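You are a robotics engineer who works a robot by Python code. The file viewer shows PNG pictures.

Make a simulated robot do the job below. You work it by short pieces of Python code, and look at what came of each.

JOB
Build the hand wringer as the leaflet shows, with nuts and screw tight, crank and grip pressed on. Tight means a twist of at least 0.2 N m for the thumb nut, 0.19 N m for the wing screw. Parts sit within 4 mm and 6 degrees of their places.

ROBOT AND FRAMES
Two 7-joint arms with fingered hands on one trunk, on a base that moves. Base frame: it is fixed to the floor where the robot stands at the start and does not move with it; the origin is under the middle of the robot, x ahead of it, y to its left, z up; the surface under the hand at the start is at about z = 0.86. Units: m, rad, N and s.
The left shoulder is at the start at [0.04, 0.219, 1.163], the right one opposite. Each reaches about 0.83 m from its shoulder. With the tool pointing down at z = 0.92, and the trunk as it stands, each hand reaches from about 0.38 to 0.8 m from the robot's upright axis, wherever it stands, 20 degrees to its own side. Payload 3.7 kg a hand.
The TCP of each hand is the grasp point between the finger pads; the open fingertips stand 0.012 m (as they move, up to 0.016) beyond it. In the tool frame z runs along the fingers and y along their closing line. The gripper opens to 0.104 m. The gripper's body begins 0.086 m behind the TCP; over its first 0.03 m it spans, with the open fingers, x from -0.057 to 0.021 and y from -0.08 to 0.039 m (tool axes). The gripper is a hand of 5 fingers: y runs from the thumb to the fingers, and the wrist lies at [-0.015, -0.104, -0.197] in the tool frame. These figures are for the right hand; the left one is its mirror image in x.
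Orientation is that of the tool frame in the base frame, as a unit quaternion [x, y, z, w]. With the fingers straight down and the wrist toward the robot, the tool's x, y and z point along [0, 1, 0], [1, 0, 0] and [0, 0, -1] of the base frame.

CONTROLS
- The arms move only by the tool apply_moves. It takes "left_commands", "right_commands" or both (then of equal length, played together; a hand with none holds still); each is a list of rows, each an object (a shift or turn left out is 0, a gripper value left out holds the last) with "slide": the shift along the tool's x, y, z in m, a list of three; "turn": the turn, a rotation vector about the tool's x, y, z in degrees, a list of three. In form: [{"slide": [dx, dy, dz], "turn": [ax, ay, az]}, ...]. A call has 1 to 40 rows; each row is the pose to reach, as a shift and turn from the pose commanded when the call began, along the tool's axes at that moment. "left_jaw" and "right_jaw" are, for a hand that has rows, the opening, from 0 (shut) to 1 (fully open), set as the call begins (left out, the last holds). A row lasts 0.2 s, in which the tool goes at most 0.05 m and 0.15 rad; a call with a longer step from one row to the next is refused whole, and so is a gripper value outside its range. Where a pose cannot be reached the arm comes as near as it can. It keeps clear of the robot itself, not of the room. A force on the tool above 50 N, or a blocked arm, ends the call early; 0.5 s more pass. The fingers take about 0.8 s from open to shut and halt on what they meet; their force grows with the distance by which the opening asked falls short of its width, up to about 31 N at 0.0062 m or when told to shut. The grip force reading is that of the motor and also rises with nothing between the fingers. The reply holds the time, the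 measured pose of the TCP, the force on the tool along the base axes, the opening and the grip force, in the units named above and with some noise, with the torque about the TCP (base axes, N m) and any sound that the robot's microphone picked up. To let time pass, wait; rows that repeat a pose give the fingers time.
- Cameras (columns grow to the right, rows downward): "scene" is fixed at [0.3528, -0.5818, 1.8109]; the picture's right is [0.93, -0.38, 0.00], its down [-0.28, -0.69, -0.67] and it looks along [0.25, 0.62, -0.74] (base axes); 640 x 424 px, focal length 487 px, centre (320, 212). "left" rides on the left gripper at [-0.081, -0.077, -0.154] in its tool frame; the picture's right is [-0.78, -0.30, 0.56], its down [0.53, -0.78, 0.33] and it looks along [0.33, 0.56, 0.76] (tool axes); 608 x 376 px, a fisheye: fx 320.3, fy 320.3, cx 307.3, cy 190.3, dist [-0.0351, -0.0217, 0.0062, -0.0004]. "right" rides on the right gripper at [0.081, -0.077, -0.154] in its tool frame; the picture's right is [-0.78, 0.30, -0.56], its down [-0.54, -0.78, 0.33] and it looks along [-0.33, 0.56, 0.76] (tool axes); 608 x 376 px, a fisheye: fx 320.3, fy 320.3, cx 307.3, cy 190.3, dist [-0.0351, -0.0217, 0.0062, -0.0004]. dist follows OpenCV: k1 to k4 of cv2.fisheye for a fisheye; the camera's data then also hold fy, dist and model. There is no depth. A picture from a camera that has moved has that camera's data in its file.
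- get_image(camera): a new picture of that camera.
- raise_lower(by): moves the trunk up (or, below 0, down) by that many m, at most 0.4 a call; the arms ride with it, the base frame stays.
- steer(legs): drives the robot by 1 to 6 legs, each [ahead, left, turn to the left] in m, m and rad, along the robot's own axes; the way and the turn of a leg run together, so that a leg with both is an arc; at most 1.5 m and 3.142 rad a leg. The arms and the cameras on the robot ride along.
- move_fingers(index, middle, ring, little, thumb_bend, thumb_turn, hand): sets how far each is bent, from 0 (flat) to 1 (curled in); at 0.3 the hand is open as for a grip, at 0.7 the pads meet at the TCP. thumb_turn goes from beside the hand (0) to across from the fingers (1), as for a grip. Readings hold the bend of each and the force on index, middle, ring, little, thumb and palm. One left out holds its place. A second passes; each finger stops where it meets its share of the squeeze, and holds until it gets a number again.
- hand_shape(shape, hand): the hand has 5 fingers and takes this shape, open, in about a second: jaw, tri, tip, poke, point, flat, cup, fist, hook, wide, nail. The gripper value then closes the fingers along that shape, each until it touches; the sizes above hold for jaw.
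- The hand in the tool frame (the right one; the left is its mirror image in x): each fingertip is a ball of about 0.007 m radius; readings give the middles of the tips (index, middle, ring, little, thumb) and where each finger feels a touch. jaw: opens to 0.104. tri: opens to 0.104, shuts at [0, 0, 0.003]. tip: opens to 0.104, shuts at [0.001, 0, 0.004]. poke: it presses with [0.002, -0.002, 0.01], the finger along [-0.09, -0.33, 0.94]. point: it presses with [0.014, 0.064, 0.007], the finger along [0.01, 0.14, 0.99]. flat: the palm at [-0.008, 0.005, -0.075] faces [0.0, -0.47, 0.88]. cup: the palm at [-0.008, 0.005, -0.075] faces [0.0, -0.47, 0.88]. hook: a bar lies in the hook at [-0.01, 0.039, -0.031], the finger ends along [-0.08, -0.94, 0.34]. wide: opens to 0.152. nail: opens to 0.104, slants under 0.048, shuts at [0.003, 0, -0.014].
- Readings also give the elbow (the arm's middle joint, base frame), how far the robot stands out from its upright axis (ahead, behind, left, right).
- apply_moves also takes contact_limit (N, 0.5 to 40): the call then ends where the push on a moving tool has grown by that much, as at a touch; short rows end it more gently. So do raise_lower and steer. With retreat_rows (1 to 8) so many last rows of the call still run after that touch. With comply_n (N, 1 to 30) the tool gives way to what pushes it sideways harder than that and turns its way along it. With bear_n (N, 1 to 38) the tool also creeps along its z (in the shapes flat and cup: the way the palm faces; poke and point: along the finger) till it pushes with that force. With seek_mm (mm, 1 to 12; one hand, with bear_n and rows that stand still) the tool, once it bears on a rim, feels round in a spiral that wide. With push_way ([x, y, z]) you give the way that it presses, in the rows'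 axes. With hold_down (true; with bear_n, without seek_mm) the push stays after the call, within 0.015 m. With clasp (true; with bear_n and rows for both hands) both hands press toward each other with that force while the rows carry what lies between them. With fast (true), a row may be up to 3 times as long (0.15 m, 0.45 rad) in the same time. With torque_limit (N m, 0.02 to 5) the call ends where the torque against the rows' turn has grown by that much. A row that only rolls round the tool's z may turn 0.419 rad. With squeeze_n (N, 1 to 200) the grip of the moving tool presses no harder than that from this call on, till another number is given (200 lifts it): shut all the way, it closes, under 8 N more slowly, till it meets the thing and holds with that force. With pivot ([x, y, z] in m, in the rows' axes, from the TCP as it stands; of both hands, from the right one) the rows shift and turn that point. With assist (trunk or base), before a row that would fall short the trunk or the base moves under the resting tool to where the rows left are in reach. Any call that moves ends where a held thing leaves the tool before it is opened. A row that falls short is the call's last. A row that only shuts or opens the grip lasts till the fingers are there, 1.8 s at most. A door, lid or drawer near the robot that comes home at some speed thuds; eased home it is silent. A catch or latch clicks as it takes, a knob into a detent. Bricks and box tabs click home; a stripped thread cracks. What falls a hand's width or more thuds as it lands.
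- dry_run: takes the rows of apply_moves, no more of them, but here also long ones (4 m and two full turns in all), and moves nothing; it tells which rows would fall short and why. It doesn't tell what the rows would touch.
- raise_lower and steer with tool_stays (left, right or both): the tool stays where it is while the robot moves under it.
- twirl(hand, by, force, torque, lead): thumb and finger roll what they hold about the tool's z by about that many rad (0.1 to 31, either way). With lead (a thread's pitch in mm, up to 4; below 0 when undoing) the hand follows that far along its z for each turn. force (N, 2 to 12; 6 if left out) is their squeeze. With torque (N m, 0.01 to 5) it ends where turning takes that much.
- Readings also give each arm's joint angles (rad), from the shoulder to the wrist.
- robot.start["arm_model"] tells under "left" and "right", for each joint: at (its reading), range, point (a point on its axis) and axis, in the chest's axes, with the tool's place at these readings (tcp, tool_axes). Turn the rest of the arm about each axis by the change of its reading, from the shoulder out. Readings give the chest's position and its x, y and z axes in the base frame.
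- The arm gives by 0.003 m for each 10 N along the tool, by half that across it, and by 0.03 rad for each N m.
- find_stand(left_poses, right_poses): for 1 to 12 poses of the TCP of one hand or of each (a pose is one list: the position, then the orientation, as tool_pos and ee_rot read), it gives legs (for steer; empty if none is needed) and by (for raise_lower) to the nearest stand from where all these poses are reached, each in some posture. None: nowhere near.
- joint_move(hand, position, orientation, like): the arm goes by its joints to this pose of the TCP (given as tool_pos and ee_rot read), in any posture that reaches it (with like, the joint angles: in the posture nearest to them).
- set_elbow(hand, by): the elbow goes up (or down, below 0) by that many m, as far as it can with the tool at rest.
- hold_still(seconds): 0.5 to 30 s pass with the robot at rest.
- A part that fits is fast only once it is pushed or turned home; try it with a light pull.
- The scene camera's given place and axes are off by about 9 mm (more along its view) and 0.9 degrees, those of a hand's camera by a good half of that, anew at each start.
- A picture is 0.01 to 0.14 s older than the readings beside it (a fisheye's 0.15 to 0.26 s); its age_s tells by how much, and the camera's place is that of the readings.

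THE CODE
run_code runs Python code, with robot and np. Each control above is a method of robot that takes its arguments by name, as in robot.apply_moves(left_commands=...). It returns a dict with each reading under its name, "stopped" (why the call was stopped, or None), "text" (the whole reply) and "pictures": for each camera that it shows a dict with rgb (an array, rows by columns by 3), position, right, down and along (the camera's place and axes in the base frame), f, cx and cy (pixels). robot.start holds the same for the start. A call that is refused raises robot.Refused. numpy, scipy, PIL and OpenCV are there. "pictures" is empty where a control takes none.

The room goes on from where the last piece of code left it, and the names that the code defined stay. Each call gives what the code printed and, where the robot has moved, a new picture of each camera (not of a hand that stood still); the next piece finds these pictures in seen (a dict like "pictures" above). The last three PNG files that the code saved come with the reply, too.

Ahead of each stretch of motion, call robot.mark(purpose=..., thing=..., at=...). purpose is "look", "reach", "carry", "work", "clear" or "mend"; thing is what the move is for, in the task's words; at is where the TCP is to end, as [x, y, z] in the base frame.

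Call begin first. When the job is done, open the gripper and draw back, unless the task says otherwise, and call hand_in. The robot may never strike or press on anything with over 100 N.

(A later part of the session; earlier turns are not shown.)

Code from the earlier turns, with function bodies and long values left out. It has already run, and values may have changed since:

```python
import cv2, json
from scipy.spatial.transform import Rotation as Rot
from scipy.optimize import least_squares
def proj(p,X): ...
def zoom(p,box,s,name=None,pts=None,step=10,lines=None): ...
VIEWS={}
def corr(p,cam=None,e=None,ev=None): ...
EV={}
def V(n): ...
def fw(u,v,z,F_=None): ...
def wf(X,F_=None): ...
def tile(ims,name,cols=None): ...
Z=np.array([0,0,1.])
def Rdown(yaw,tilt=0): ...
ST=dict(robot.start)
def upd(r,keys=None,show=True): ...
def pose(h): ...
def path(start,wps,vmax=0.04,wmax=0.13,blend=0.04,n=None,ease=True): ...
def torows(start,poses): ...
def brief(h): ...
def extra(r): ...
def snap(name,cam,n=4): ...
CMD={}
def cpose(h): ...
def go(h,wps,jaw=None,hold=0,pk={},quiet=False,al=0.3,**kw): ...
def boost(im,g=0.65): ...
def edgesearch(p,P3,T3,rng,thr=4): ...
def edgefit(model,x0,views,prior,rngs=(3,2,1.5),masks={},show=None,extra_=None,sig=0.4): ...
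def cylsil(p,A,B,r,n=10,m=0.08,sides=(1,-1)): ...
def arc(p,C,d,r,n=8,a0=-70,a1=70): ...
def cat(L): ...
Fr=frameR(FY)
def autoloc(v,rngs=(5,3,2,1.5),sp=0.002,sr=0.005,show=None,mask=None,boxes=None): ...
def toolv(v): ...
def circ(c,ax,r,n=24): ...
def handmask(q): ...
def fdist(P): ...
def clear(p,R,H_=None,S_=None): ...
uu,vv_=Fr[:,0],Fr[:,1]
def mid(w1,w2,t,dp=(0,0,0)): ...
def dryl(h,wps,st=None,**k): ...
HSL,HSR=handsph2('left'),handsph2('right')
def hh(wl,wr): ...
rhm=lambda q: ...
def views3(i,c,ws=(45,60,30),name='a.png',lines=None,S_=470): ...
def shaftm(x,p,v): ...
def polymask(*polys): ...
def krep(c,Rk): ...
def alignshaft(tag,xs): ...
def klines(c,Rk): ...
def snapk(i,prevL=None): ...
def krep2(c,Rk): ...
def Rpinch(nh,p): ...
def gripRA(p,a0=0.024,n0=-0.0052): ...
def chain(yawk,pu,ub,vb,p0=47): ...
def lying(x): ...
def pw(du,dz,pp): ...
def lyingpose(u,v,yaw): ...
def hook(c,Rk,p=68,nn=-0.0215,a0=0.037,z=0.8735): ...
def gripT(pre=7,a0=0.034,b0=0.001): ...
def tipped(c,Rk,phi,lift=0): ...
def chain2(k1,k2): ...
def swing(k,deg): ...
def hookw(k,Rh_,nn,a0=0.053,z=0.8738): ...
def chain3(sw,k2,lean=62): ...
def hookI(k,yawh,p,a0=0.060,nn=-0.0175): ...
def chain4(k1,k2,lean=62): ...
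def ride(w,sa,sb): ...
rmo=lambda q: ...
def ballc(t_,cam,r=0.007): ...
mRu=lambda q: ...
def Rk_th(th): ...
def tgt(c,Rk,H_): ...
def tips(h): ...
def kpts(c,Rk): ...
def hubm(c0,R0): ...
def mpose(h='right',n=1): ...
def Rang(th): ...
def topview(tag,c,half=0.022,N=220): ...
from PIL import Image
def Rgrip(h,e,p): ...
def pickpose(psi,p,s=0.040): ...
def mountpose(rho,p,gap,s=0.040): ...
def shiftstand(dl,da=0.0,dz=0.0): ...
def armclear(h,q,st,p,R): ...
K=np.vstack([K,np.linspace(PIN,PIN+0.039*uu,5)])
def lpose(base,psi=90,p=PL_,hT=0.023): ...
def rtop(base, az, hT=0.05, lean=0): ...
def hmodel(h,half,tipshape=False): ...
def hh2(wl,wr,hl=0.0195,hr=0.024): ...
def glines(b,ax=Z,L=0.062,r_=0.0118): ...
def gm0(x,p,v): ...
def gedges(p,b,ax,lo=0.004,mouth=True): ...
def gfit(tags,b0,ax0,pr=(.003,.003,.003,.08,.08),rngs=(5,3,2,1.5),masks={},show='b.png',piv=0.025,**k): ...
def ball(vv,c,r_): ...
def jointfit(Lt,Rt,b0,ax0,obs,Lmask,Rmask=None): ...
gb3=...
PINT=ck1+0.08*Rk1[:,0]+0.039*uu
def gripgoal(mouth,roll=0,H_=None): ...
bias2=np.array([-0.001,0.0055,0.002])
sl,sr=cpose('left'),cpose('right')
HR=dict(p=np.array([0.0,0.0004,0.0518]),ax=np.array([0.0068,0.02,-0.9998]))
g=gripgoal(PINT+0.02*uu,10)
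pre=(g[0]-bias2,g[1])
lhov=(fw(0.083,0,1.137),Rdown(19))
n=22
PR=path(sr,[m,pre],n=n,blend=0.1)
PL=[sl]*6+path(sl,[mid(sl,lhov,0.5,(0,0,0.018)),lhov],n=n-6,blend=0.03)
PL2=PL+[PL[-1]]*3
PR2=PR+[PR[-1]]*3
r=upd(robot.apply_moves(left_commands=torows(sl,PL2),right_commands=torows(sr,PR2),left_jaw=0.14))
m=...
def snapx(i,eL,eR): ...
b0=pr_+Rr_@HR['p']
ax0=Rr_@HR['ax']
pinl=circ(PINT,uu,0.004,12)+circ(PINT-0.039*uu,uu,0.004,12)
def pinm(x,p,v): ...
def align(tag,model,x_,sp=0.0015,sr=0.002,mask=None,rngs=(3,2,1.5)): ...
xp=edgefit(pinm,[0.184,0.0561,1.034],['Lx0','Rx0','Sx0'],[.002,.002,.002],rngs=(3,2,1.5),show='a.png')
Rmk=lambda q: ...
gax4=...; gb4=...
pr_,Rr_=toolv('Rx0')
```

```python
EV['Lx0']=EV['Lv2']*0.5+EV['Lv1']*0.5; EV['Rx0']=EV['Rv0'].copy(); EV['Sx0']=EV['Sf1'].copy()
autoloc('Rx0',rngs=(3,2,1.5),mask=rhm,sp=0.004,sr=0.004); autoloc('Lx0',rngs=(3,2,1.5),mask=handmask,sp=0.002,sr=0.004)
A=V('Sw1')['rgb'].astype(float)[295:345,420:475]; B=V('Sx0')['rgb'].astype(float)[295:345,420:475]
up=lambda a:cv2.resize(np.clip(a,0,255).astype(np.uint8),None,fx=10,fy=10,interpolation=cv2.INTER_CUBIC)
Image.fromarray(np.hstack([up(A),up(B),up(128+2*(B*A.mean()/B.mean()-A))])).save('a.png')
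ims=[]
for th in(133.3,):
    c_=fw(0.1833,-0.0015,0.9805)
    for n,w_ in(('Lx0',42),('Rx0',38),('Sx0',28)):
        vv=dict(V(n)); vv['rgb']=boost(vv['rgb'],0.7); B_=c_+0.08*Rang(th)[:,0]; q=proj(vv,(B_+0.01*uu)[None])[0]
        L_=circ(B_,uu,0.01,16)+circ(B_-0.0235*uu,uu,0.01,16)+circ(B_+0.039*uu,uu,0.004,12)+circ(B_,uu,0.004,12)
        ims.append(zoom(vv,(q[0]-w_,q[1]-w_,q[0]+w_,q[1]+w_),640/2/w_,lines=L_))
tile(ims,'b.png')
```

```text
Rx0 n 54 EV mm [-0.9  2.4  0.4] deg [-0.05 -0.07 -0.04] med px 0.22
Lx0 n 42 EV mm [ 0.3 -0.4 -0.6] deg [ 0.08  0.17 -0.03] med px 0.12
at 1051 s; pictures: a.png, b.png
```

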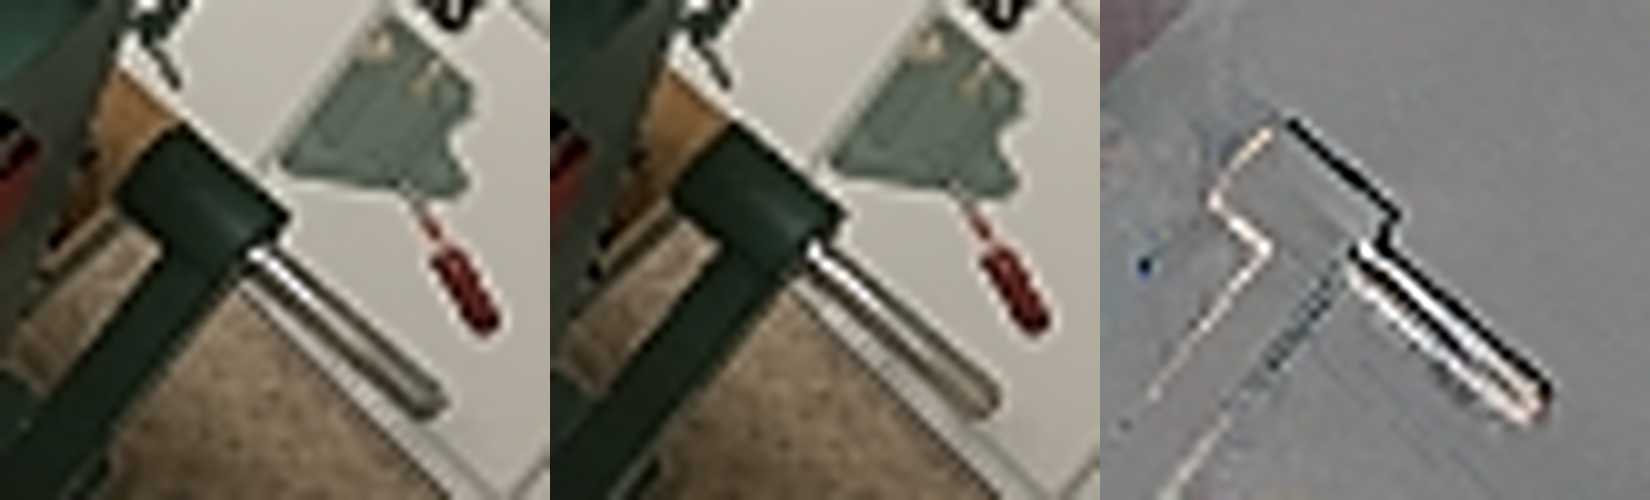

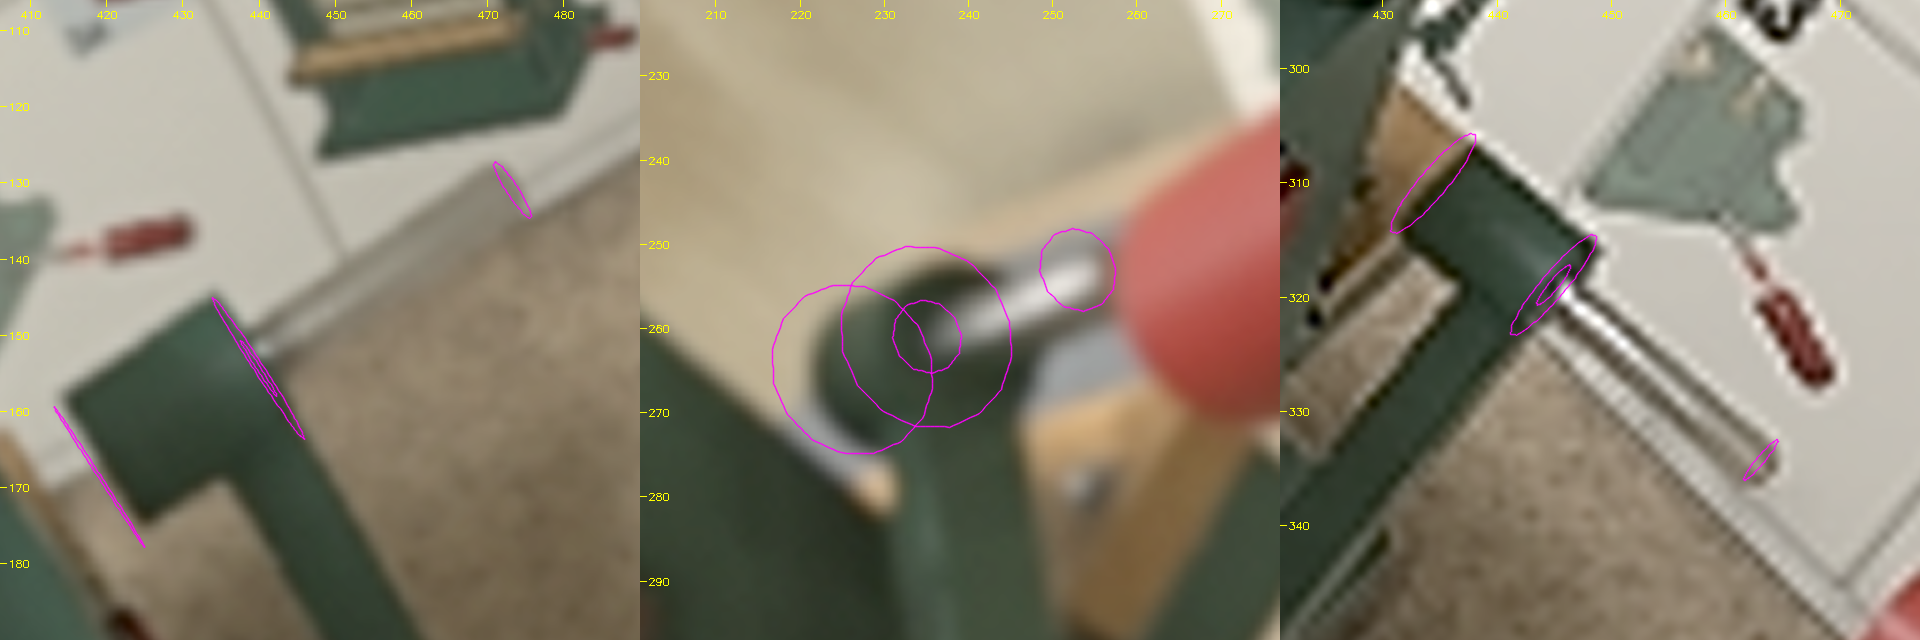

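```python
def pinm(x,p,v):
    B=fw(x[0],x[1],x[2]); top=(p['position']-B)@uu>0
    E=cylsil(p,B+0.004*uu,B+(0.034 if v[0]!='R' else 0.028)*uu,0.004,8,sides=(1,-1))+cylsil(p,B-0.003*uu,B-0.02*uu,0.0095,7)
    E.append(arc(p,B-0.0232*uu,uu,0.0093,7,-55,55))
    if v[0]!='R': E.append(arc(p,B+0.0388*uu,uu,0.003,3,*((140,220) if top else(-40,40)))); E.append(arc(p,B-0.0002*uu,uu,0.0093,5,-60,60))
    return cat(E)
pc_=lambda th,u=0.184:[u,-0.0015+0.08*np.sin(np.radians(th)),0.9805-0.08*np.cos(np.radians(th))]
circ_=lambda x:(np.hypot(x[1]+0.0015,x[2]-0.9805)-0.08)/0.0007
xp=edgefit(pinm,pc_(129.5,0.185),['Lx0','Rx0','Sx0'],[.002,.003,.003],rngs=(3,2,1.5),show='a.png',extra_=circ_); print(np.round(xp,4),np.degrees(np.arctan2(xp[1]+0.0015,0.9805-xp[2])))
for t in('Lx0','Rx0','Sx0'): align(t,pinm,xp,rngs=(2,1.5))
gb4,gax4=gfit(['Lx0','Rx0','Sx0'],b0+0.003*uu,ax0,pr=(.004,.004,.004,.06,.06),rngs=(4,3,2,1.5),masks={'Rx0':Rmk},show=None); print('mouth',wf(gb4),'ax',np.round(Fr.T@gax4,3))
pr_,Rr_=toolv('Rx0'); print(np.round(Rr_.T@(gb4-pr_)*1000,1),np.round(Rr_.T@gax4,3))
def pinlines(xp):
    B_=fw(*xp); return circ(B_,uu,0.0098,16)+circ(B_-0.0235*uu,uu,0.0098,16)+circ(B_+0.039*uu,uu,0.004,12)+circ(B_,uu,0.004,12)
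views3('x0',fw(*xp)+0.05*uu,ws=(75,65,48),lines=pinlines(xp)+glines(gb4,gax4,0.056,0.012),S_=640,name='b.png')
```

```text
n {'Lx0': 39, 'Rx0': 22, 'Sx0': 37} med res px 0.44
[0.1841 0.0603 1.0303] 128.8843490200946
Lx0 n 38 dEV [ 0.3  2.2 -4.9] [-0.03 -0.03  0.18]
Rx0 n 22 dEV [ 0.   0.6 -0. ] [-0.05 -0.02  0.01]
Sx0 n 40 dEV [-0.1  0.8 -0.5] [-0.   -0.04  0.01]
n {'Lx0': 25, 'Rx0': 23, 'Sx0': 39} med res px 0.18
mouth [0.2495 0.0522 1.0291] ax [0.998 0.024 0.053]
[-0.9 -0.8 49.3] [ 0.054  0.05  -0.997]
at 1051 s; pictures: a.png, b.png
```

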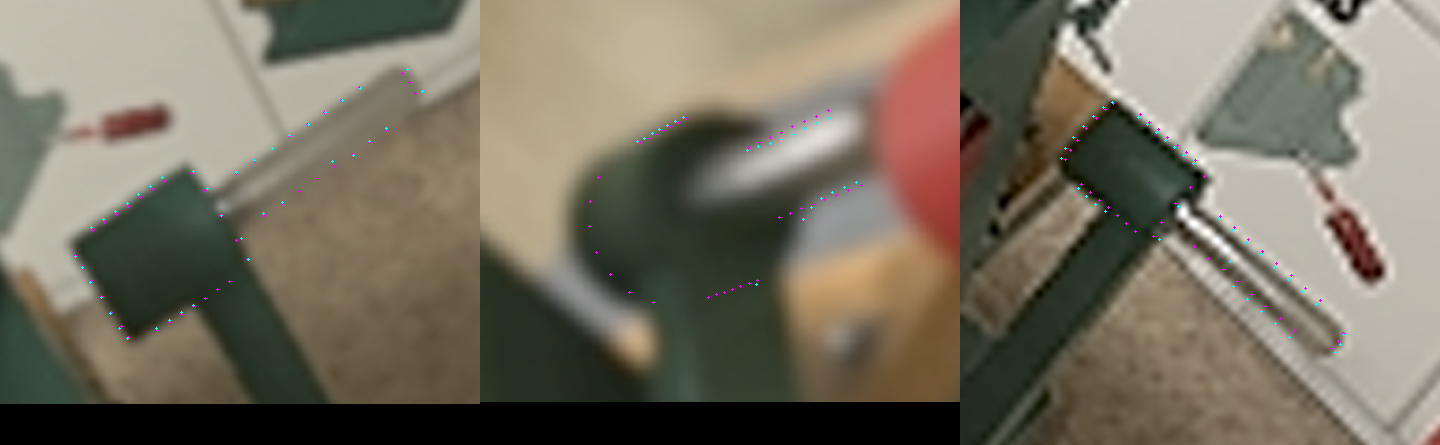

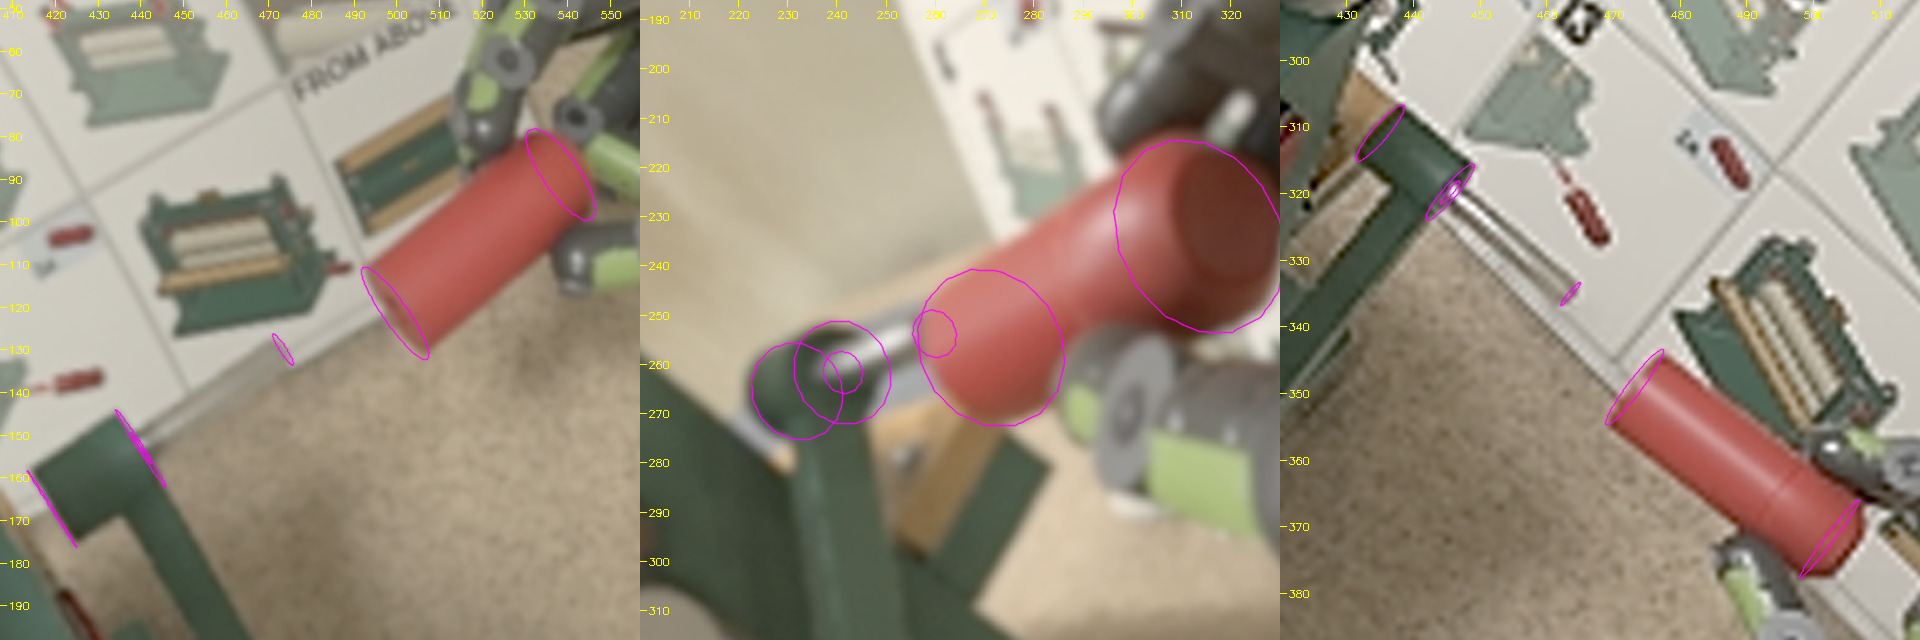

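```python
def regoal(b,ax,goal,roll=0,frac=1.0):
    rv=np.cross(ax,uu); s=np.linalg.norm(rv); D=Rot.from_rotvec(np.radians(roll)*uu).as_matrix()@Rot.from_rotvec(rv/s*np.arcsin(s)*frac).as_matrix()
    pm,Rm=pose('right'); pv,Rv=toolv(LASTR); return goal+D@(pv-b)-(pv-pm),D@Rm,D
LASTR='Rx0'
for roll in(17,-17):
    p_,R_,D=regoal(gb4,gax4,fw(xp[0]+0.039+0.006,xp[1]+0.0003,xp[2]-0.0003),roll); print(roll,np.round(Fr.T@R_[:,1],2))
roll=17 if (Fr.T@regoal(gb4,gax4,gb4,17)[1][:,1])[2]>0.3 else -17
goal=fw(xp[0]+0.039+0.006,xp[1]+0.0003,xp[2]-0.0003); p_,R_,D=regoal(gb4,gax4,goal,roll)
pm0=pose('right'); Hx=dict(p=pm0[1].T@(gb4-toolv('Rx0')[0]),ax=pm0[1].T@gax4)
print(np.round(Fr.T@(p_-pm0[0])*1000,1),dryl('right',[(p_,R_),(p_-0.045*uu,R_)],n=8))
robot.mark(purpose='carry',thing='red grip',at=p_.tolist())
r=go('right',[(p_,R_)],hold=3,pk=dict(n=6),al=0,contact_limit=1.5)
print(np.round(np.array(ST['right_fingertips'])[[0,1,4]]*1000,1).tolist())
eL0=EV['Lv2']*0.5+EV['Lv1']*0.5
snapx('x1',eL0,[-0.0009,0.003,0.0005,0,0,0])
pr_,Rr_=toolv('Rx1'); b0=pr_+Rr_@Hx['p']; ax0=Rr_@Hx['ax']; print(wf(b0),Fr.T@ax0)
views3('x1',fw(*xp)+0.035*uu,ws=(55,50,35),lines=pinlines(xp)+glines(b0,ax0,0.056,0.012),S_=640)
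```

```text
17 [0.05 0.89 0.45]
-17 [ 0.05  0.99 -0.12]
[-20.4   7.9  -2.1] (8, 'every row is in reach')
  >> left_mean force: [-0.09, -0.2, 0.14] | right_mean force: [0.24, -0.29, -0.18] | right_touch: [[0.006, 0.013, 0.0031], [-0.0056, 0.0122, 0.0038], -, -, [0.0012, -0.0097, 0.0031]] | right joints allow a turn about the tool's z of: [0.698, -0.524]
right t 1052.9 p [0.7724, -0.3502, 1.0279] F [0.5, 0.5, 0.2] M [0.0, 0.0, 0.01] w 0.0188 ff [1.5, 2.4, 0.0, 0.0, 3.7, 0.0] q [1.119, 1.004, -1.541, 0.911, 0.546, 1.325, 2.222]
  err mm [-0.2 -0.7 -0.6] deg [ 0.4  -0.08 -0.05]
[[8.9, 18.6, 4.5], [-9.3, 16.1, 3.8], [0.4, -16.0, 2.7]]
Rx1 n 52 EV mm [-2.6  0.7  1.3] deg [ 0.07 -0.16 -0.  ] med px 0.22
Lx1 n 45 EV mm [-0.1 -2.  -1.4] deg [ 0.3   0.17 -0.05] med px 0.23
[0.23   0.0572 1.0315] [ 1.     -0.0002 -0.007 ]
at 1053 s; pictures: scene, right, a.png
```

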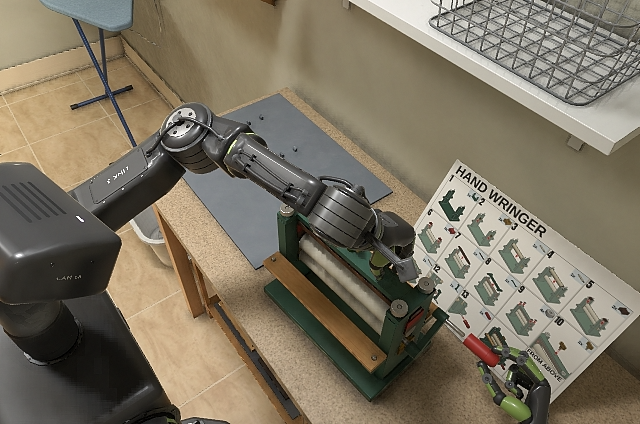

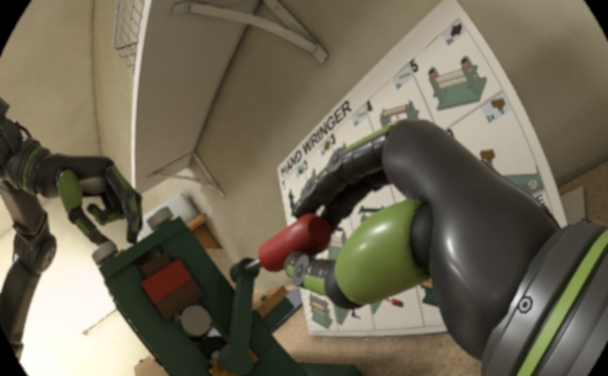

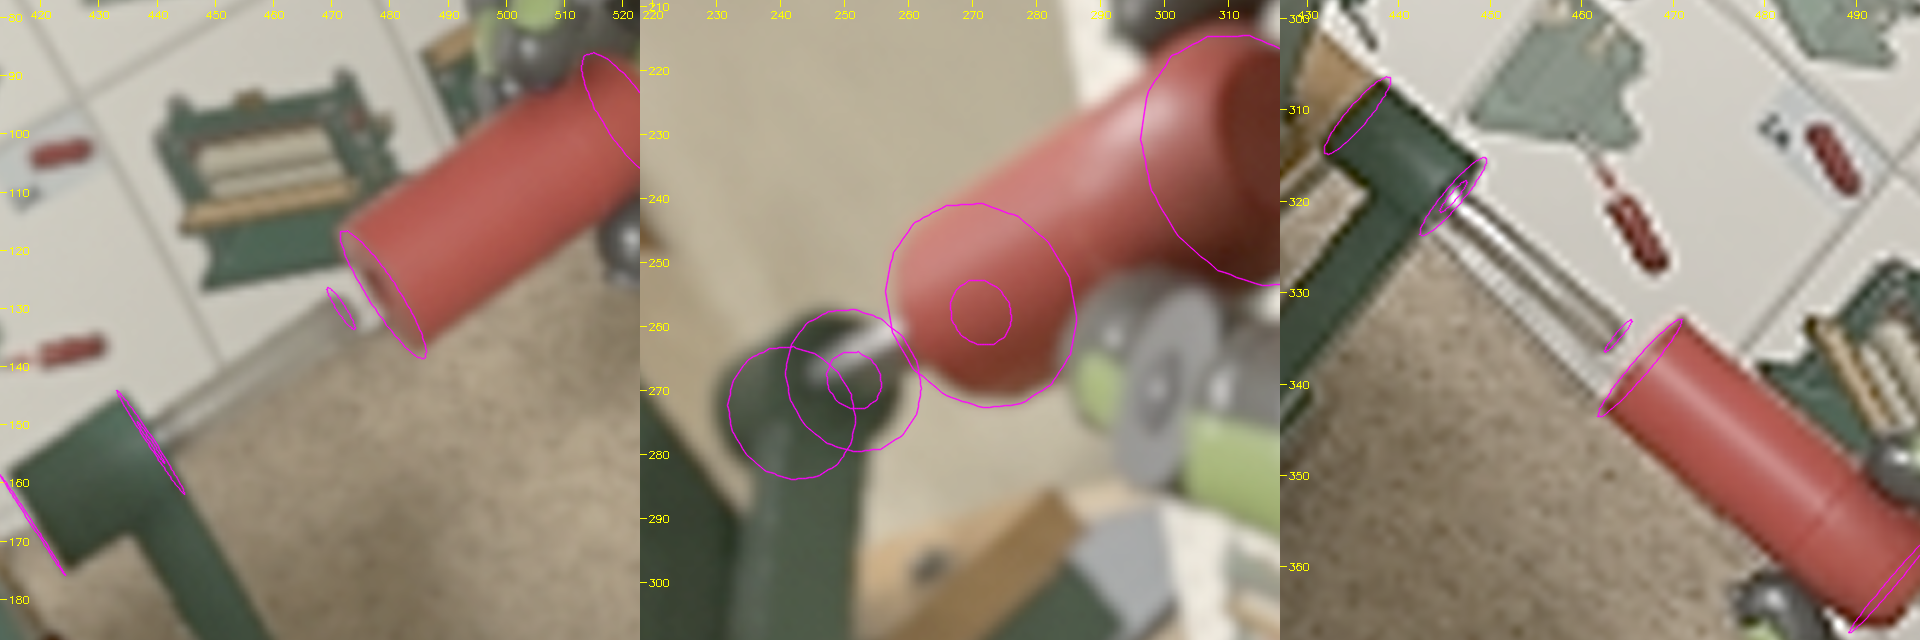

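```python
def pinm2(x,p,v):
    B=fw(x[0],x[1],x[2]); top=(p['position']-B)@uu>0; c_=fw(x[0],-0.0015,0.9805); a=(B-c_)/np.linalg.norm(B-c_); b=np.cross(uu,a)
    if v[0]=='R':
        E=cylsil(p,B+0.008*uu,B+0.017*uu,0.004,4)+cylsil(p,B-0.002*uu,B-0.021*uu,0.0097,5)
        E.append(arc(p,B-0.0232*uu,uu,0.0096,9,-75,30)); E.append(arc(p,B-0.0232*uu,uu,0.0096,9,-30,75)); E.append(arc(p,B-0.0003*uu,uu,0.0096,4,95,140)); E.append(arc(p,B-0.0003*uu,uu,0.0096,4,220,265))
    else:
        E=cylsil(p,B+0.006*uu,B+0.034*uu,0.0039,8,sides=(1,-1))+cylsil(p,B-0.003*uu,B-0.02*uu,0.0096,7)
        E.append(arc(p,B-0.0232*uu,uu,0.0093,7,-55,55)); E.append(arc(p,B-0.0002*uu,uu,0.0093,5,-60,60))
    return cat(E)
def relmeas(i,xp0,b0,ax0,Rm_=Rmk):
    tags=['L'+i,'R'+i,'S'+i]
    xp_=edgefit(pinm2,xp0,tags,[.002,.003,.003],rngs=(3,2,1.5),extra_=circ_); print('pin',np.round(xp_,4),round(np.degrees(np.arctan2(xp_[1]+0.0015,0.9805-xp_[2])),1))
    for t in tags: align(t,pinm2,xp_,sp=0.001,sr=0.003,rngs=(3,2,1.5))
    edgefit(pinm2,xp_,tags,[1e-5]*3,rngs=(1.5,),show='a.png')
    b,ax=gfit(tags,b0,ax0,pr=(.004,.004,.004,.05,.05),rngs=(3,2,1.5),masks={'R'+i:Rm_},show='b.png')
    print('mouth - pin base',np.round(Fr.T@(b-fw(*xp_))*1000,1),'ax',np.round(Fr.T@ax,3))
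    pr_,Rr_=toolv('R'+i); print('in tool',np.round(Rr_.T@(b-pr_)*1000,1),np.round(Rr_.T@ax,3))
    return xp_,b,ax
xp1,gb5,gax5=relmeas('x1',xp+[0,-0.0005,0.0007],b0,ax0)
```

```text
n {'Lx1': 35, 'Rx1': 33, 'Sx1': 34} med res px 0.28
pin [0.1843 0.0584 1.0318] 130.6
Lx1 n 35 dEV [ 0.2 -0.1 -0.5] [-0.13  0.01  0.41]
Rx1 n 34 dEV [0.2 0.1 0. ] [ 0.02  0.   -0.05]
Sx1 n 36 dEV [ 0.   0.1 -0.1] [-0.03 -0.02  0.01]
n {'Lx1': 35, 'Rx1': 34, 'Sx1': 36} med res px 0.11
n {'Lx1': 27, 'Rx1': 25, 'Sx1': 35} med res px 0.21
mouth - pin base [44.8 -0.3 -0.2] ax [ 1.     0.013 -0.003]
in tool [-1.3 -0.5 50.4] [ 0.053  0.065 -0.996]
at 1053 s; pictures: a.png, b.png
```

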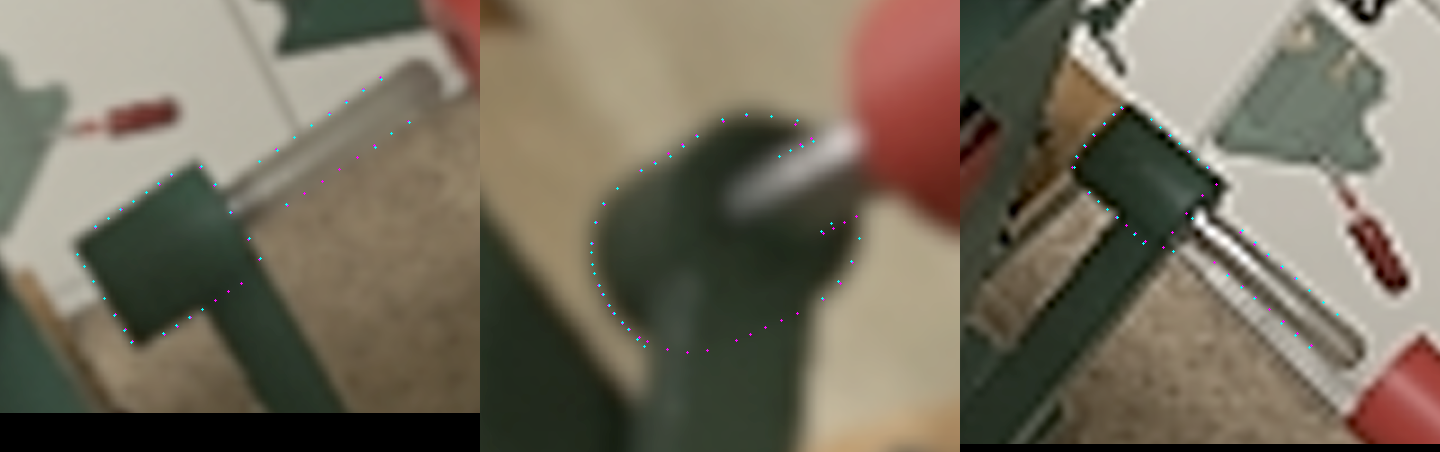

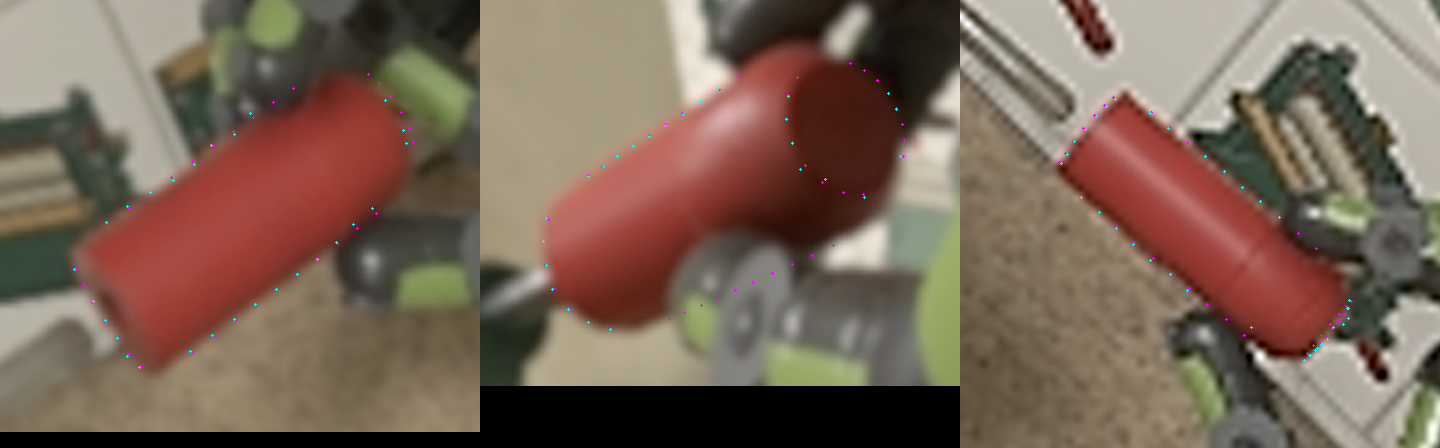

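```python
pm1,Rm1=pose('right'); pc,Rc_=cpose('right')
d=Fr@np.array([0,0.0002,0.0])
w1=(pc-0.002*uu+d,Rc_); w2=(pc-0.034*uu+d+Fr@np.array([0,0.0004,-0.0003]),Rc_)
robot.mark(purpose='carry',thing='red grip',at=w2[0].tolist())
r=go('right',[w1,w2],hold=2,pk=dict(n=20,ease=False,blend=0),al=0,contact_limit=1.8)
print('moved',np.round(Fr.T@(pose('right')[0]-pm1)*1000,1),'F',np.round(Fr.T@np.array(ST['right_contact_force']),1))
print(np.round(np.array(ST['right_fingertips'])[[0,1,4]]*1000,1).tolist())
snapx('x2',EV['Lx1'],EV['Rx1'])
b0=gb5+(pose('right')[0]-pm1)
views3('x2',fw(*xp1)+0.03*uu,ws=(55,60,35),lines=pinlines(xp1)+glines(b0,gax5,0.056,0.012),S_=640)
```

```text
STOPPED: stopped in row 6 (right hand): the force on the tool changed by as much as was asked; the commanded pose now lies on the row's line, as far along as the tool got
  >> right_touch: [[0.0075, 0.0128, 0.0033], [-0.0055, 0.0111, 0.0041], -, -, [0.0014, -0.0101, 0.0028]] | right joints allow a turn about the tool's z of: [0.698, -0.524] | stopped in row 6 (right hand): the force on the tool changed by as much as was asked; the commanded pose now lies on the row's line, as far along as the tool got
right t 1054.7 p [0.7679, -0.3453, 1.0279] F [-0.5, -0.4, -1.2] M [0.02, -0.01, -0.01] w 0.018 ff [2.0, 2.2, 0.1, 0.1, 3.8, 0.1] q [1.115, 1.012, -1.538, 0.949, 0.546, 1.302, 2.21]
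  err mm [  5.8 -28.1  -0.3] deg [ 0.43 -0.01  0.02]
moved [-6.1 -2.7  0. ] F [ 0.2 -0.6 -1.2]
[[8.9, 18.6, 4.5], [-8.7, 15.9, 4.8], [0.4, -16.0, 2.7]]
Rx2 n 56 EV mm [-3.3  0.9  0.3] deg [ 0.06 -0.08 -0.08] med px 0.26
Lx2 n 46 EV mm [-0.1 -0.4 -0.5] deg [0.06 0.11 0.02] med px 0.23
at 1055 s; pictures: scene, right, a.png
```

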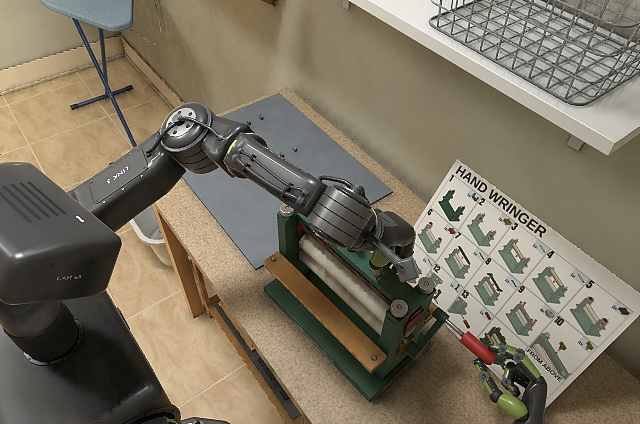

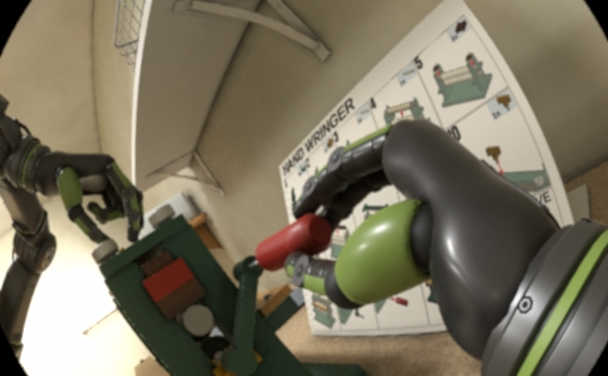

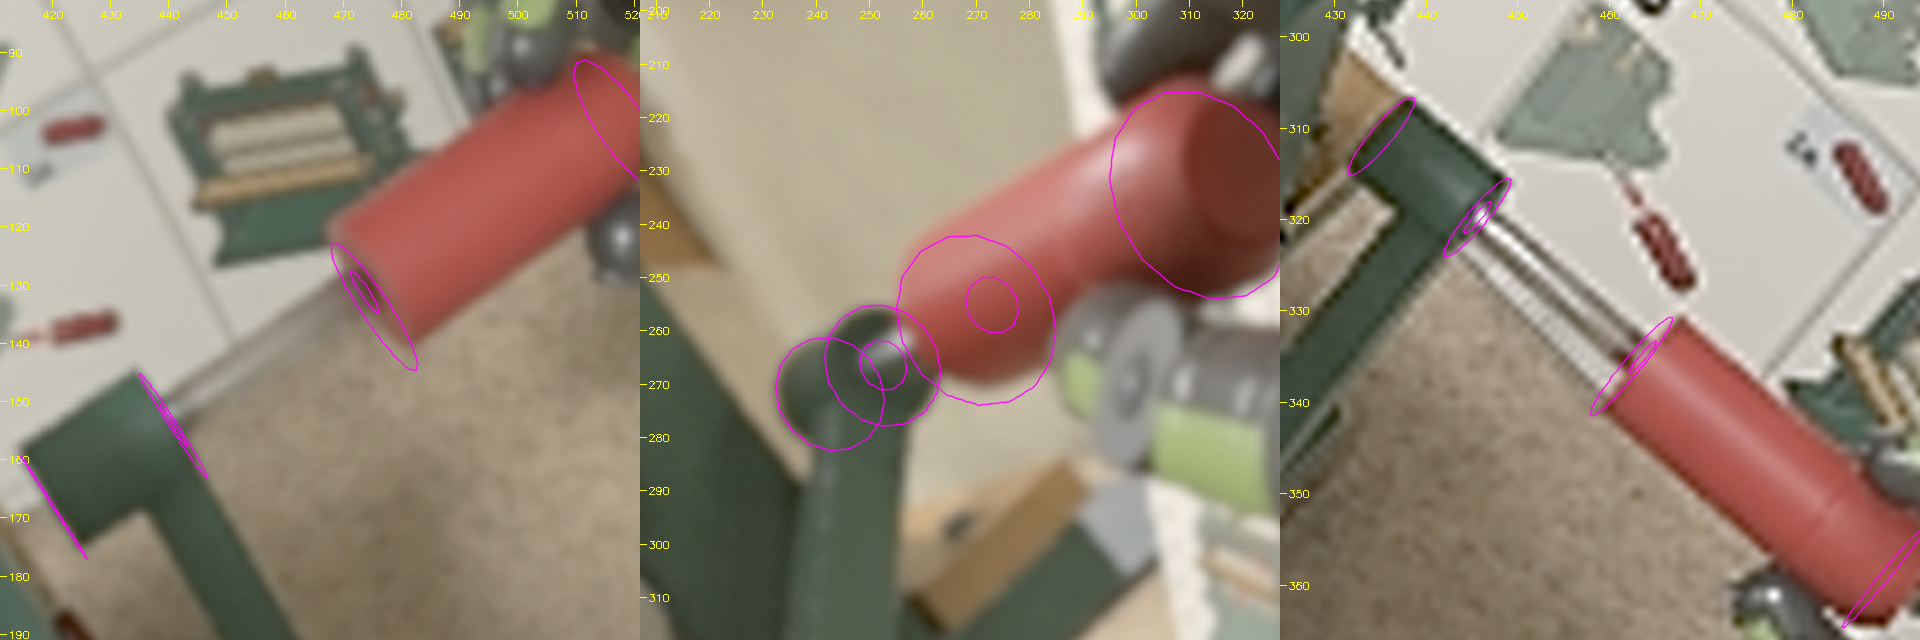

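```python
xp2,gb6,gax6=relmeas('x2',xp1,b0+Fr@np.array([0,0.0015,0.0012]),gax5-0.025*Z)
views3('x2',fw(*xp2)+0.039*uu,ws=(22,28,14),S_=640,name='c.png')
```

```text
n {'Lx2': 14, 'Rx2': 32, 'Sx2': 32} med res px 0.14
pin [0.1839 0.0583 1.0315] 130.5
Lx2 n 32 dEV [-0.  -0.4 -1.3] [-0.08  0.09  0.11]
Rx2 n 32 dEV [0.  0.  0.1] [ 0.   -0.   -0.02]
Sx2 n 32 dEV [ 0.   0.  -0.1] [-0.03 -0.01  0.03]
n {'Lx2': 32, 'Rx2': 32, 'Sx2': 33} med res px 0.1
Traceback (most recent call last):
  File "code426", line 15, in relmeas
    b,ax=gfit(tags,b0,ax0,pr=(.004,.004,.004,.05,.05),rngs=(3,2,1.5),masks={'R'+i:Rm_},show='b.png')
         ~~~~^^^^^^^^^^^^^^^^^^^^^^^^^^^^^^^^^^^^^^^^^^^^^^^^^^^^^^^^^^^^^^^^^^^^^^^^^^^^^^^^^^^^^^^
  File "code413", line 14, in gfit
    return pf(edgefit(lambda x,p,v:gedges(p,*pf(x),**k),np.zeros(5),tags,pr,rngs=rngs,masks=masks,show=show))
              ~~~~~~~^^^^^^^^^^^^^^^^^^^^^^^^^^^^^^^^^^^^^^^^^^^^^^^^^^^^^^^^^^^^^^^^^^^^^^^^^^^^^^^^^^^^^^^
  File "code52", line 29, in edgefit
    s=least_squares(res,x,loss='cauchy',f_scale=1.5,x_scale=np.array(prior)); x=s.x
  File "code52", line 25, in res
    r=[(((proj(vv[v],model(y,vv[v],v)[0])-M[v][0])*M[v][1]).sum(1))[M[v][2]]/sig for v in views]
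          ~~~~~~~~~~~~~~~~~~~~~~~~~~~~~~~^~~~~~~~
ValueError: operands could not be broadcast together with shapes (33,2) (43,2)
at 1055 s; pictures: a.png
```

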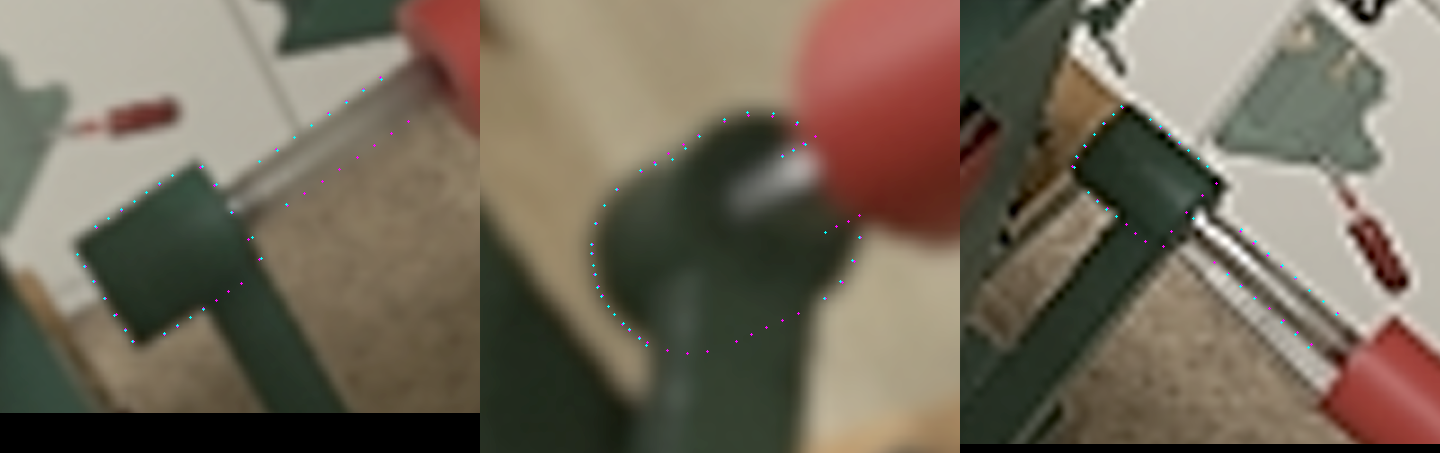

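```python
def gedges(p,b,ax,lo=0.004,mouth=True):
    E=cylsil(p,b+lo*ax,b+0.054*ax,0.0119,10); top=(p['position']-b-0.062*ax)@AXREF>0.03
    if top:
        E.append(arc(p,b+0.0617*ax,ax,0.0083,8,130,230)); E.append(arc(p,b+0.0617*ax,ax,0.0083,8,-70,70))
        if mouth: E.append(arc(p,b+0.0008*ax,ax,0.0112,7,-55,55))
    else:
        E.append(arc(p,b+0.0617*ax,ax,0.0083,6,-50,50))
        if mouth: E.append(arc(p,b+0.0003*ax,ax,0.0112,3,115,140)); E.append(arc(p,b+0.0003*ax,ax,0.0112,3,220,245))
    return cat(E)
AXREF=uu
xp2,gb6,gax6=relmeas('x2',xp1,b0+Fr@np.array([0,0.0015,0.0012]),gax5-0.025*Z)
views3('x2',fw(*xp2)+0.039*uu,ws=(22,28,14),S_=640,name='c.png')
```

```text
n {'Lx2': 32, 'Rx2': 32, 'Sx2': 33} med res px 0.1
pin [0.1839 0.0583 1.0315] 130.5
Lx2 n 32 dEV [ 0.   0.2 -0.4] [-0.04 -0.01  0.08]
Rx2 n 32 dEV [-0. -0.  0.] [-0.   -0.   -0.01]
Sx2 n 32 dEV [-0.  0. -0.] [-0.01 -0.01  0.03]
n {'Lx2': 32, 'Rx2': 32, 'Sx2': 33} med res px 0.09
n {'Lx2': 28, 'Rx2': 24, 'Sx2': 39} med res px 0.24
mouth - pin base [39.2 -2.4  1.8] ax [ 0.999  0.039 -0.033]
in tool [ 0.7 -0.7 50.2] [ 0.015  0.074 -0.997]
at 1055 s; pictures: a.png, b.png, c.png
```

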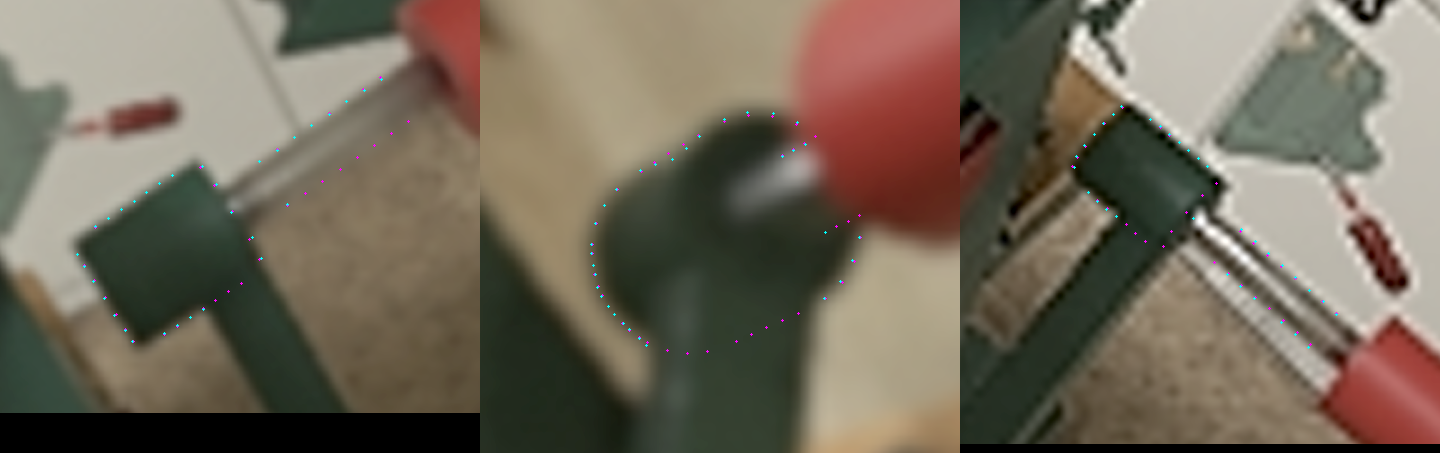

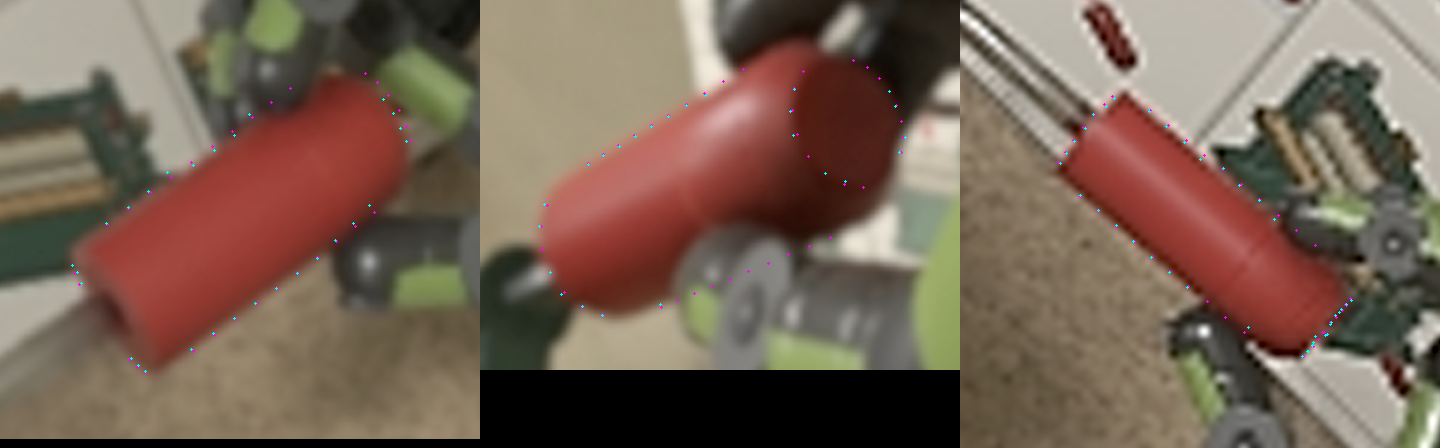

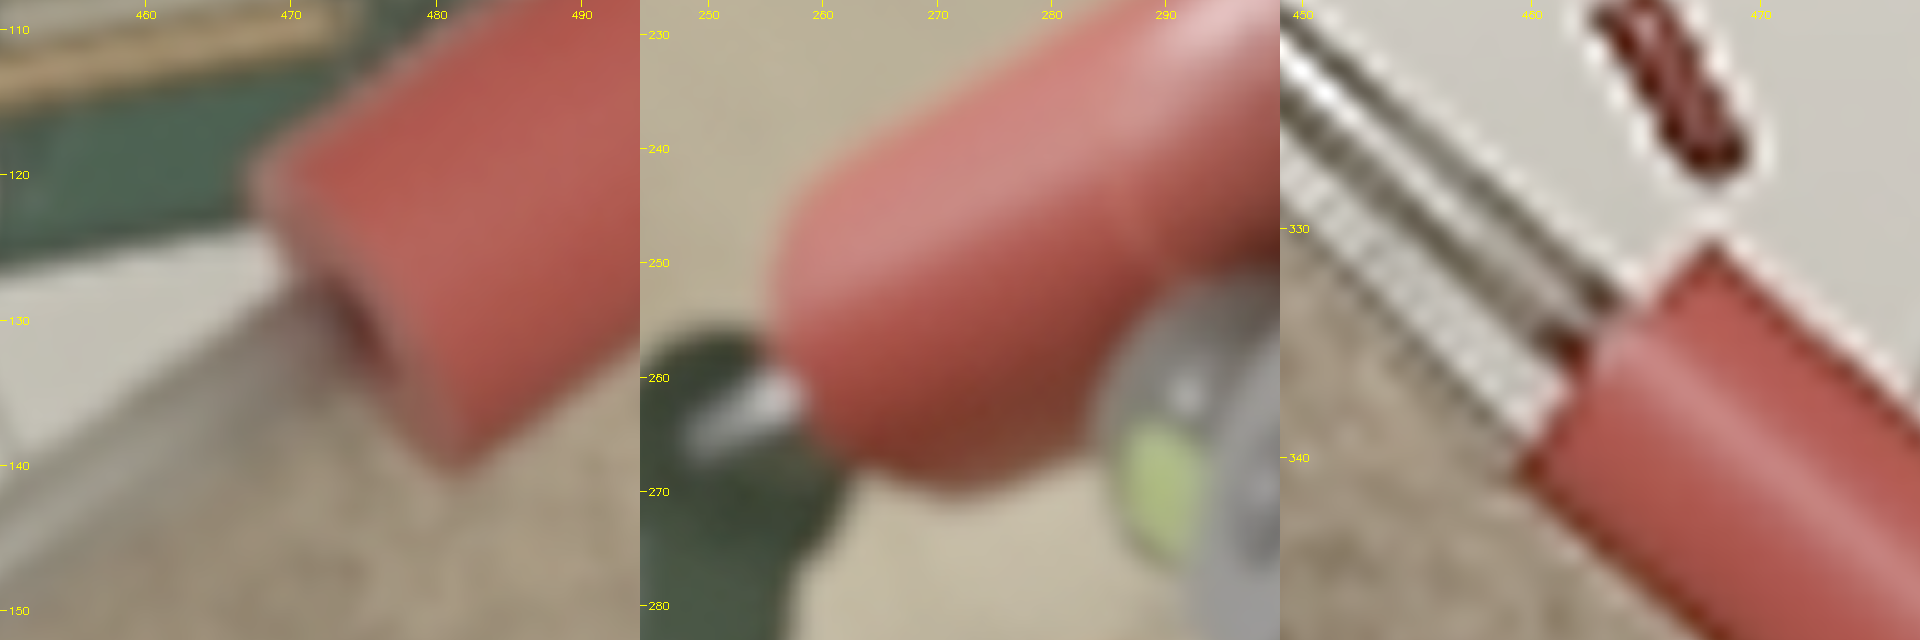

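```python
LASTR='Rx2'; pm0=pose('right'); Hx=dict(p=pm0[1].T@(gb6-toolv('Rx2')[0]),ax=pm0[1].T@gax6)
goal=fw(xp2[0]+0.0400,xp2[1]+0.0000,xp2[2]+0.0001); p_,R_,D=regoal(gb6,gax6,goal,0,0.85)
print(np.round(Fr.T@(p_-pm0[0])*1000,1))
robot.mark(purpose='carry',thing='red grip',at=p_.tolist())
r=go('right',[(p_,R_)],hold=3,pk=dict(n=2),al=0)
snapx('x3',EV['Lx1'],EV['Rx1'])
pr_,Rr_=toolv('Rx3'); b0=pr_+Rr_@Hx['p']; ax0=Rr_@Hx['ax']
xp3,gb7,gax7=relmeas('x3',xp2,b0,ax0)
views3('x3',fw(*xp3)+0.039*uu,ws=(22,28,14),S_=640,name='c.png')
```

```text
[ 0.9  0.7 -0.3]
  >> left_mean force: [-0.06, 0.28, -0.05] | right_mean force: [-0.04, 0.06, -0.12] | right_touch: [[0.0073, 0.0129, 0.0049], [-0.0052, 0.0104, 0.0046], -, -, [0.0008, -0.0102, 0.0033]] | right joints allow a turn about the tool's z of: [0.698, -0.524]
right t 1055.7 p [0.7691, -0.3444, 1.0279] F [0.5, 0.4, -0.9] M [0.01, 0.03, -0.01] w 0.018 ff [2.0, 2.3, 0.1, 0.0, 3.7, 0.0] q [1.119, 1.04, -1.536, 0.993, 0.539, 1.251, 2.176]
  err mm [0.2 1.5 0.3] deg [-0.1  -0.08  0.16]
Rx3 n 57 EV mm [-3.3  0.6  0.9] deg [ 0.07 -0.39 -0.01] med px 0.18
Lx3 n 50 EV mm [-0.3 -0.3 -6.5] deg [0.06 0.04 0.09] med px 0.25
n {'Lx3': 23, 'Rx3': 35, 'Sx3': 37} med res px 0.15
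pin [0.1839 0.058  1.0316] 130.7
Lx3 n 34 dEV [0.  0.3 0.6] [-0.02 -0.11  0.1 ]
Rx3 n 35 dEV [-0.1 -0.   0.1] [-0.04 -0.02  0.  ]
Sx3 n 34 dEV [-0.   0.  -0.1] [-0.02  0.01  0.03]
n {'Lx3': 34, 'Rx3': 35, 'Sx3': 35} med res px 0.09
n {'Lx3': 27, 'Rx3': 25, 'Sx3': 38} med res px 0.27
mouth - pin base [38.9 -0.1 -0.4] ax [ 1.     0.002 -0.013]
in tool [ 1.2 -0.6 50.3] [ 0.005  0.061 -0.998]
at 1056 s; pictures: scene, a.png, b.png, c.png
```

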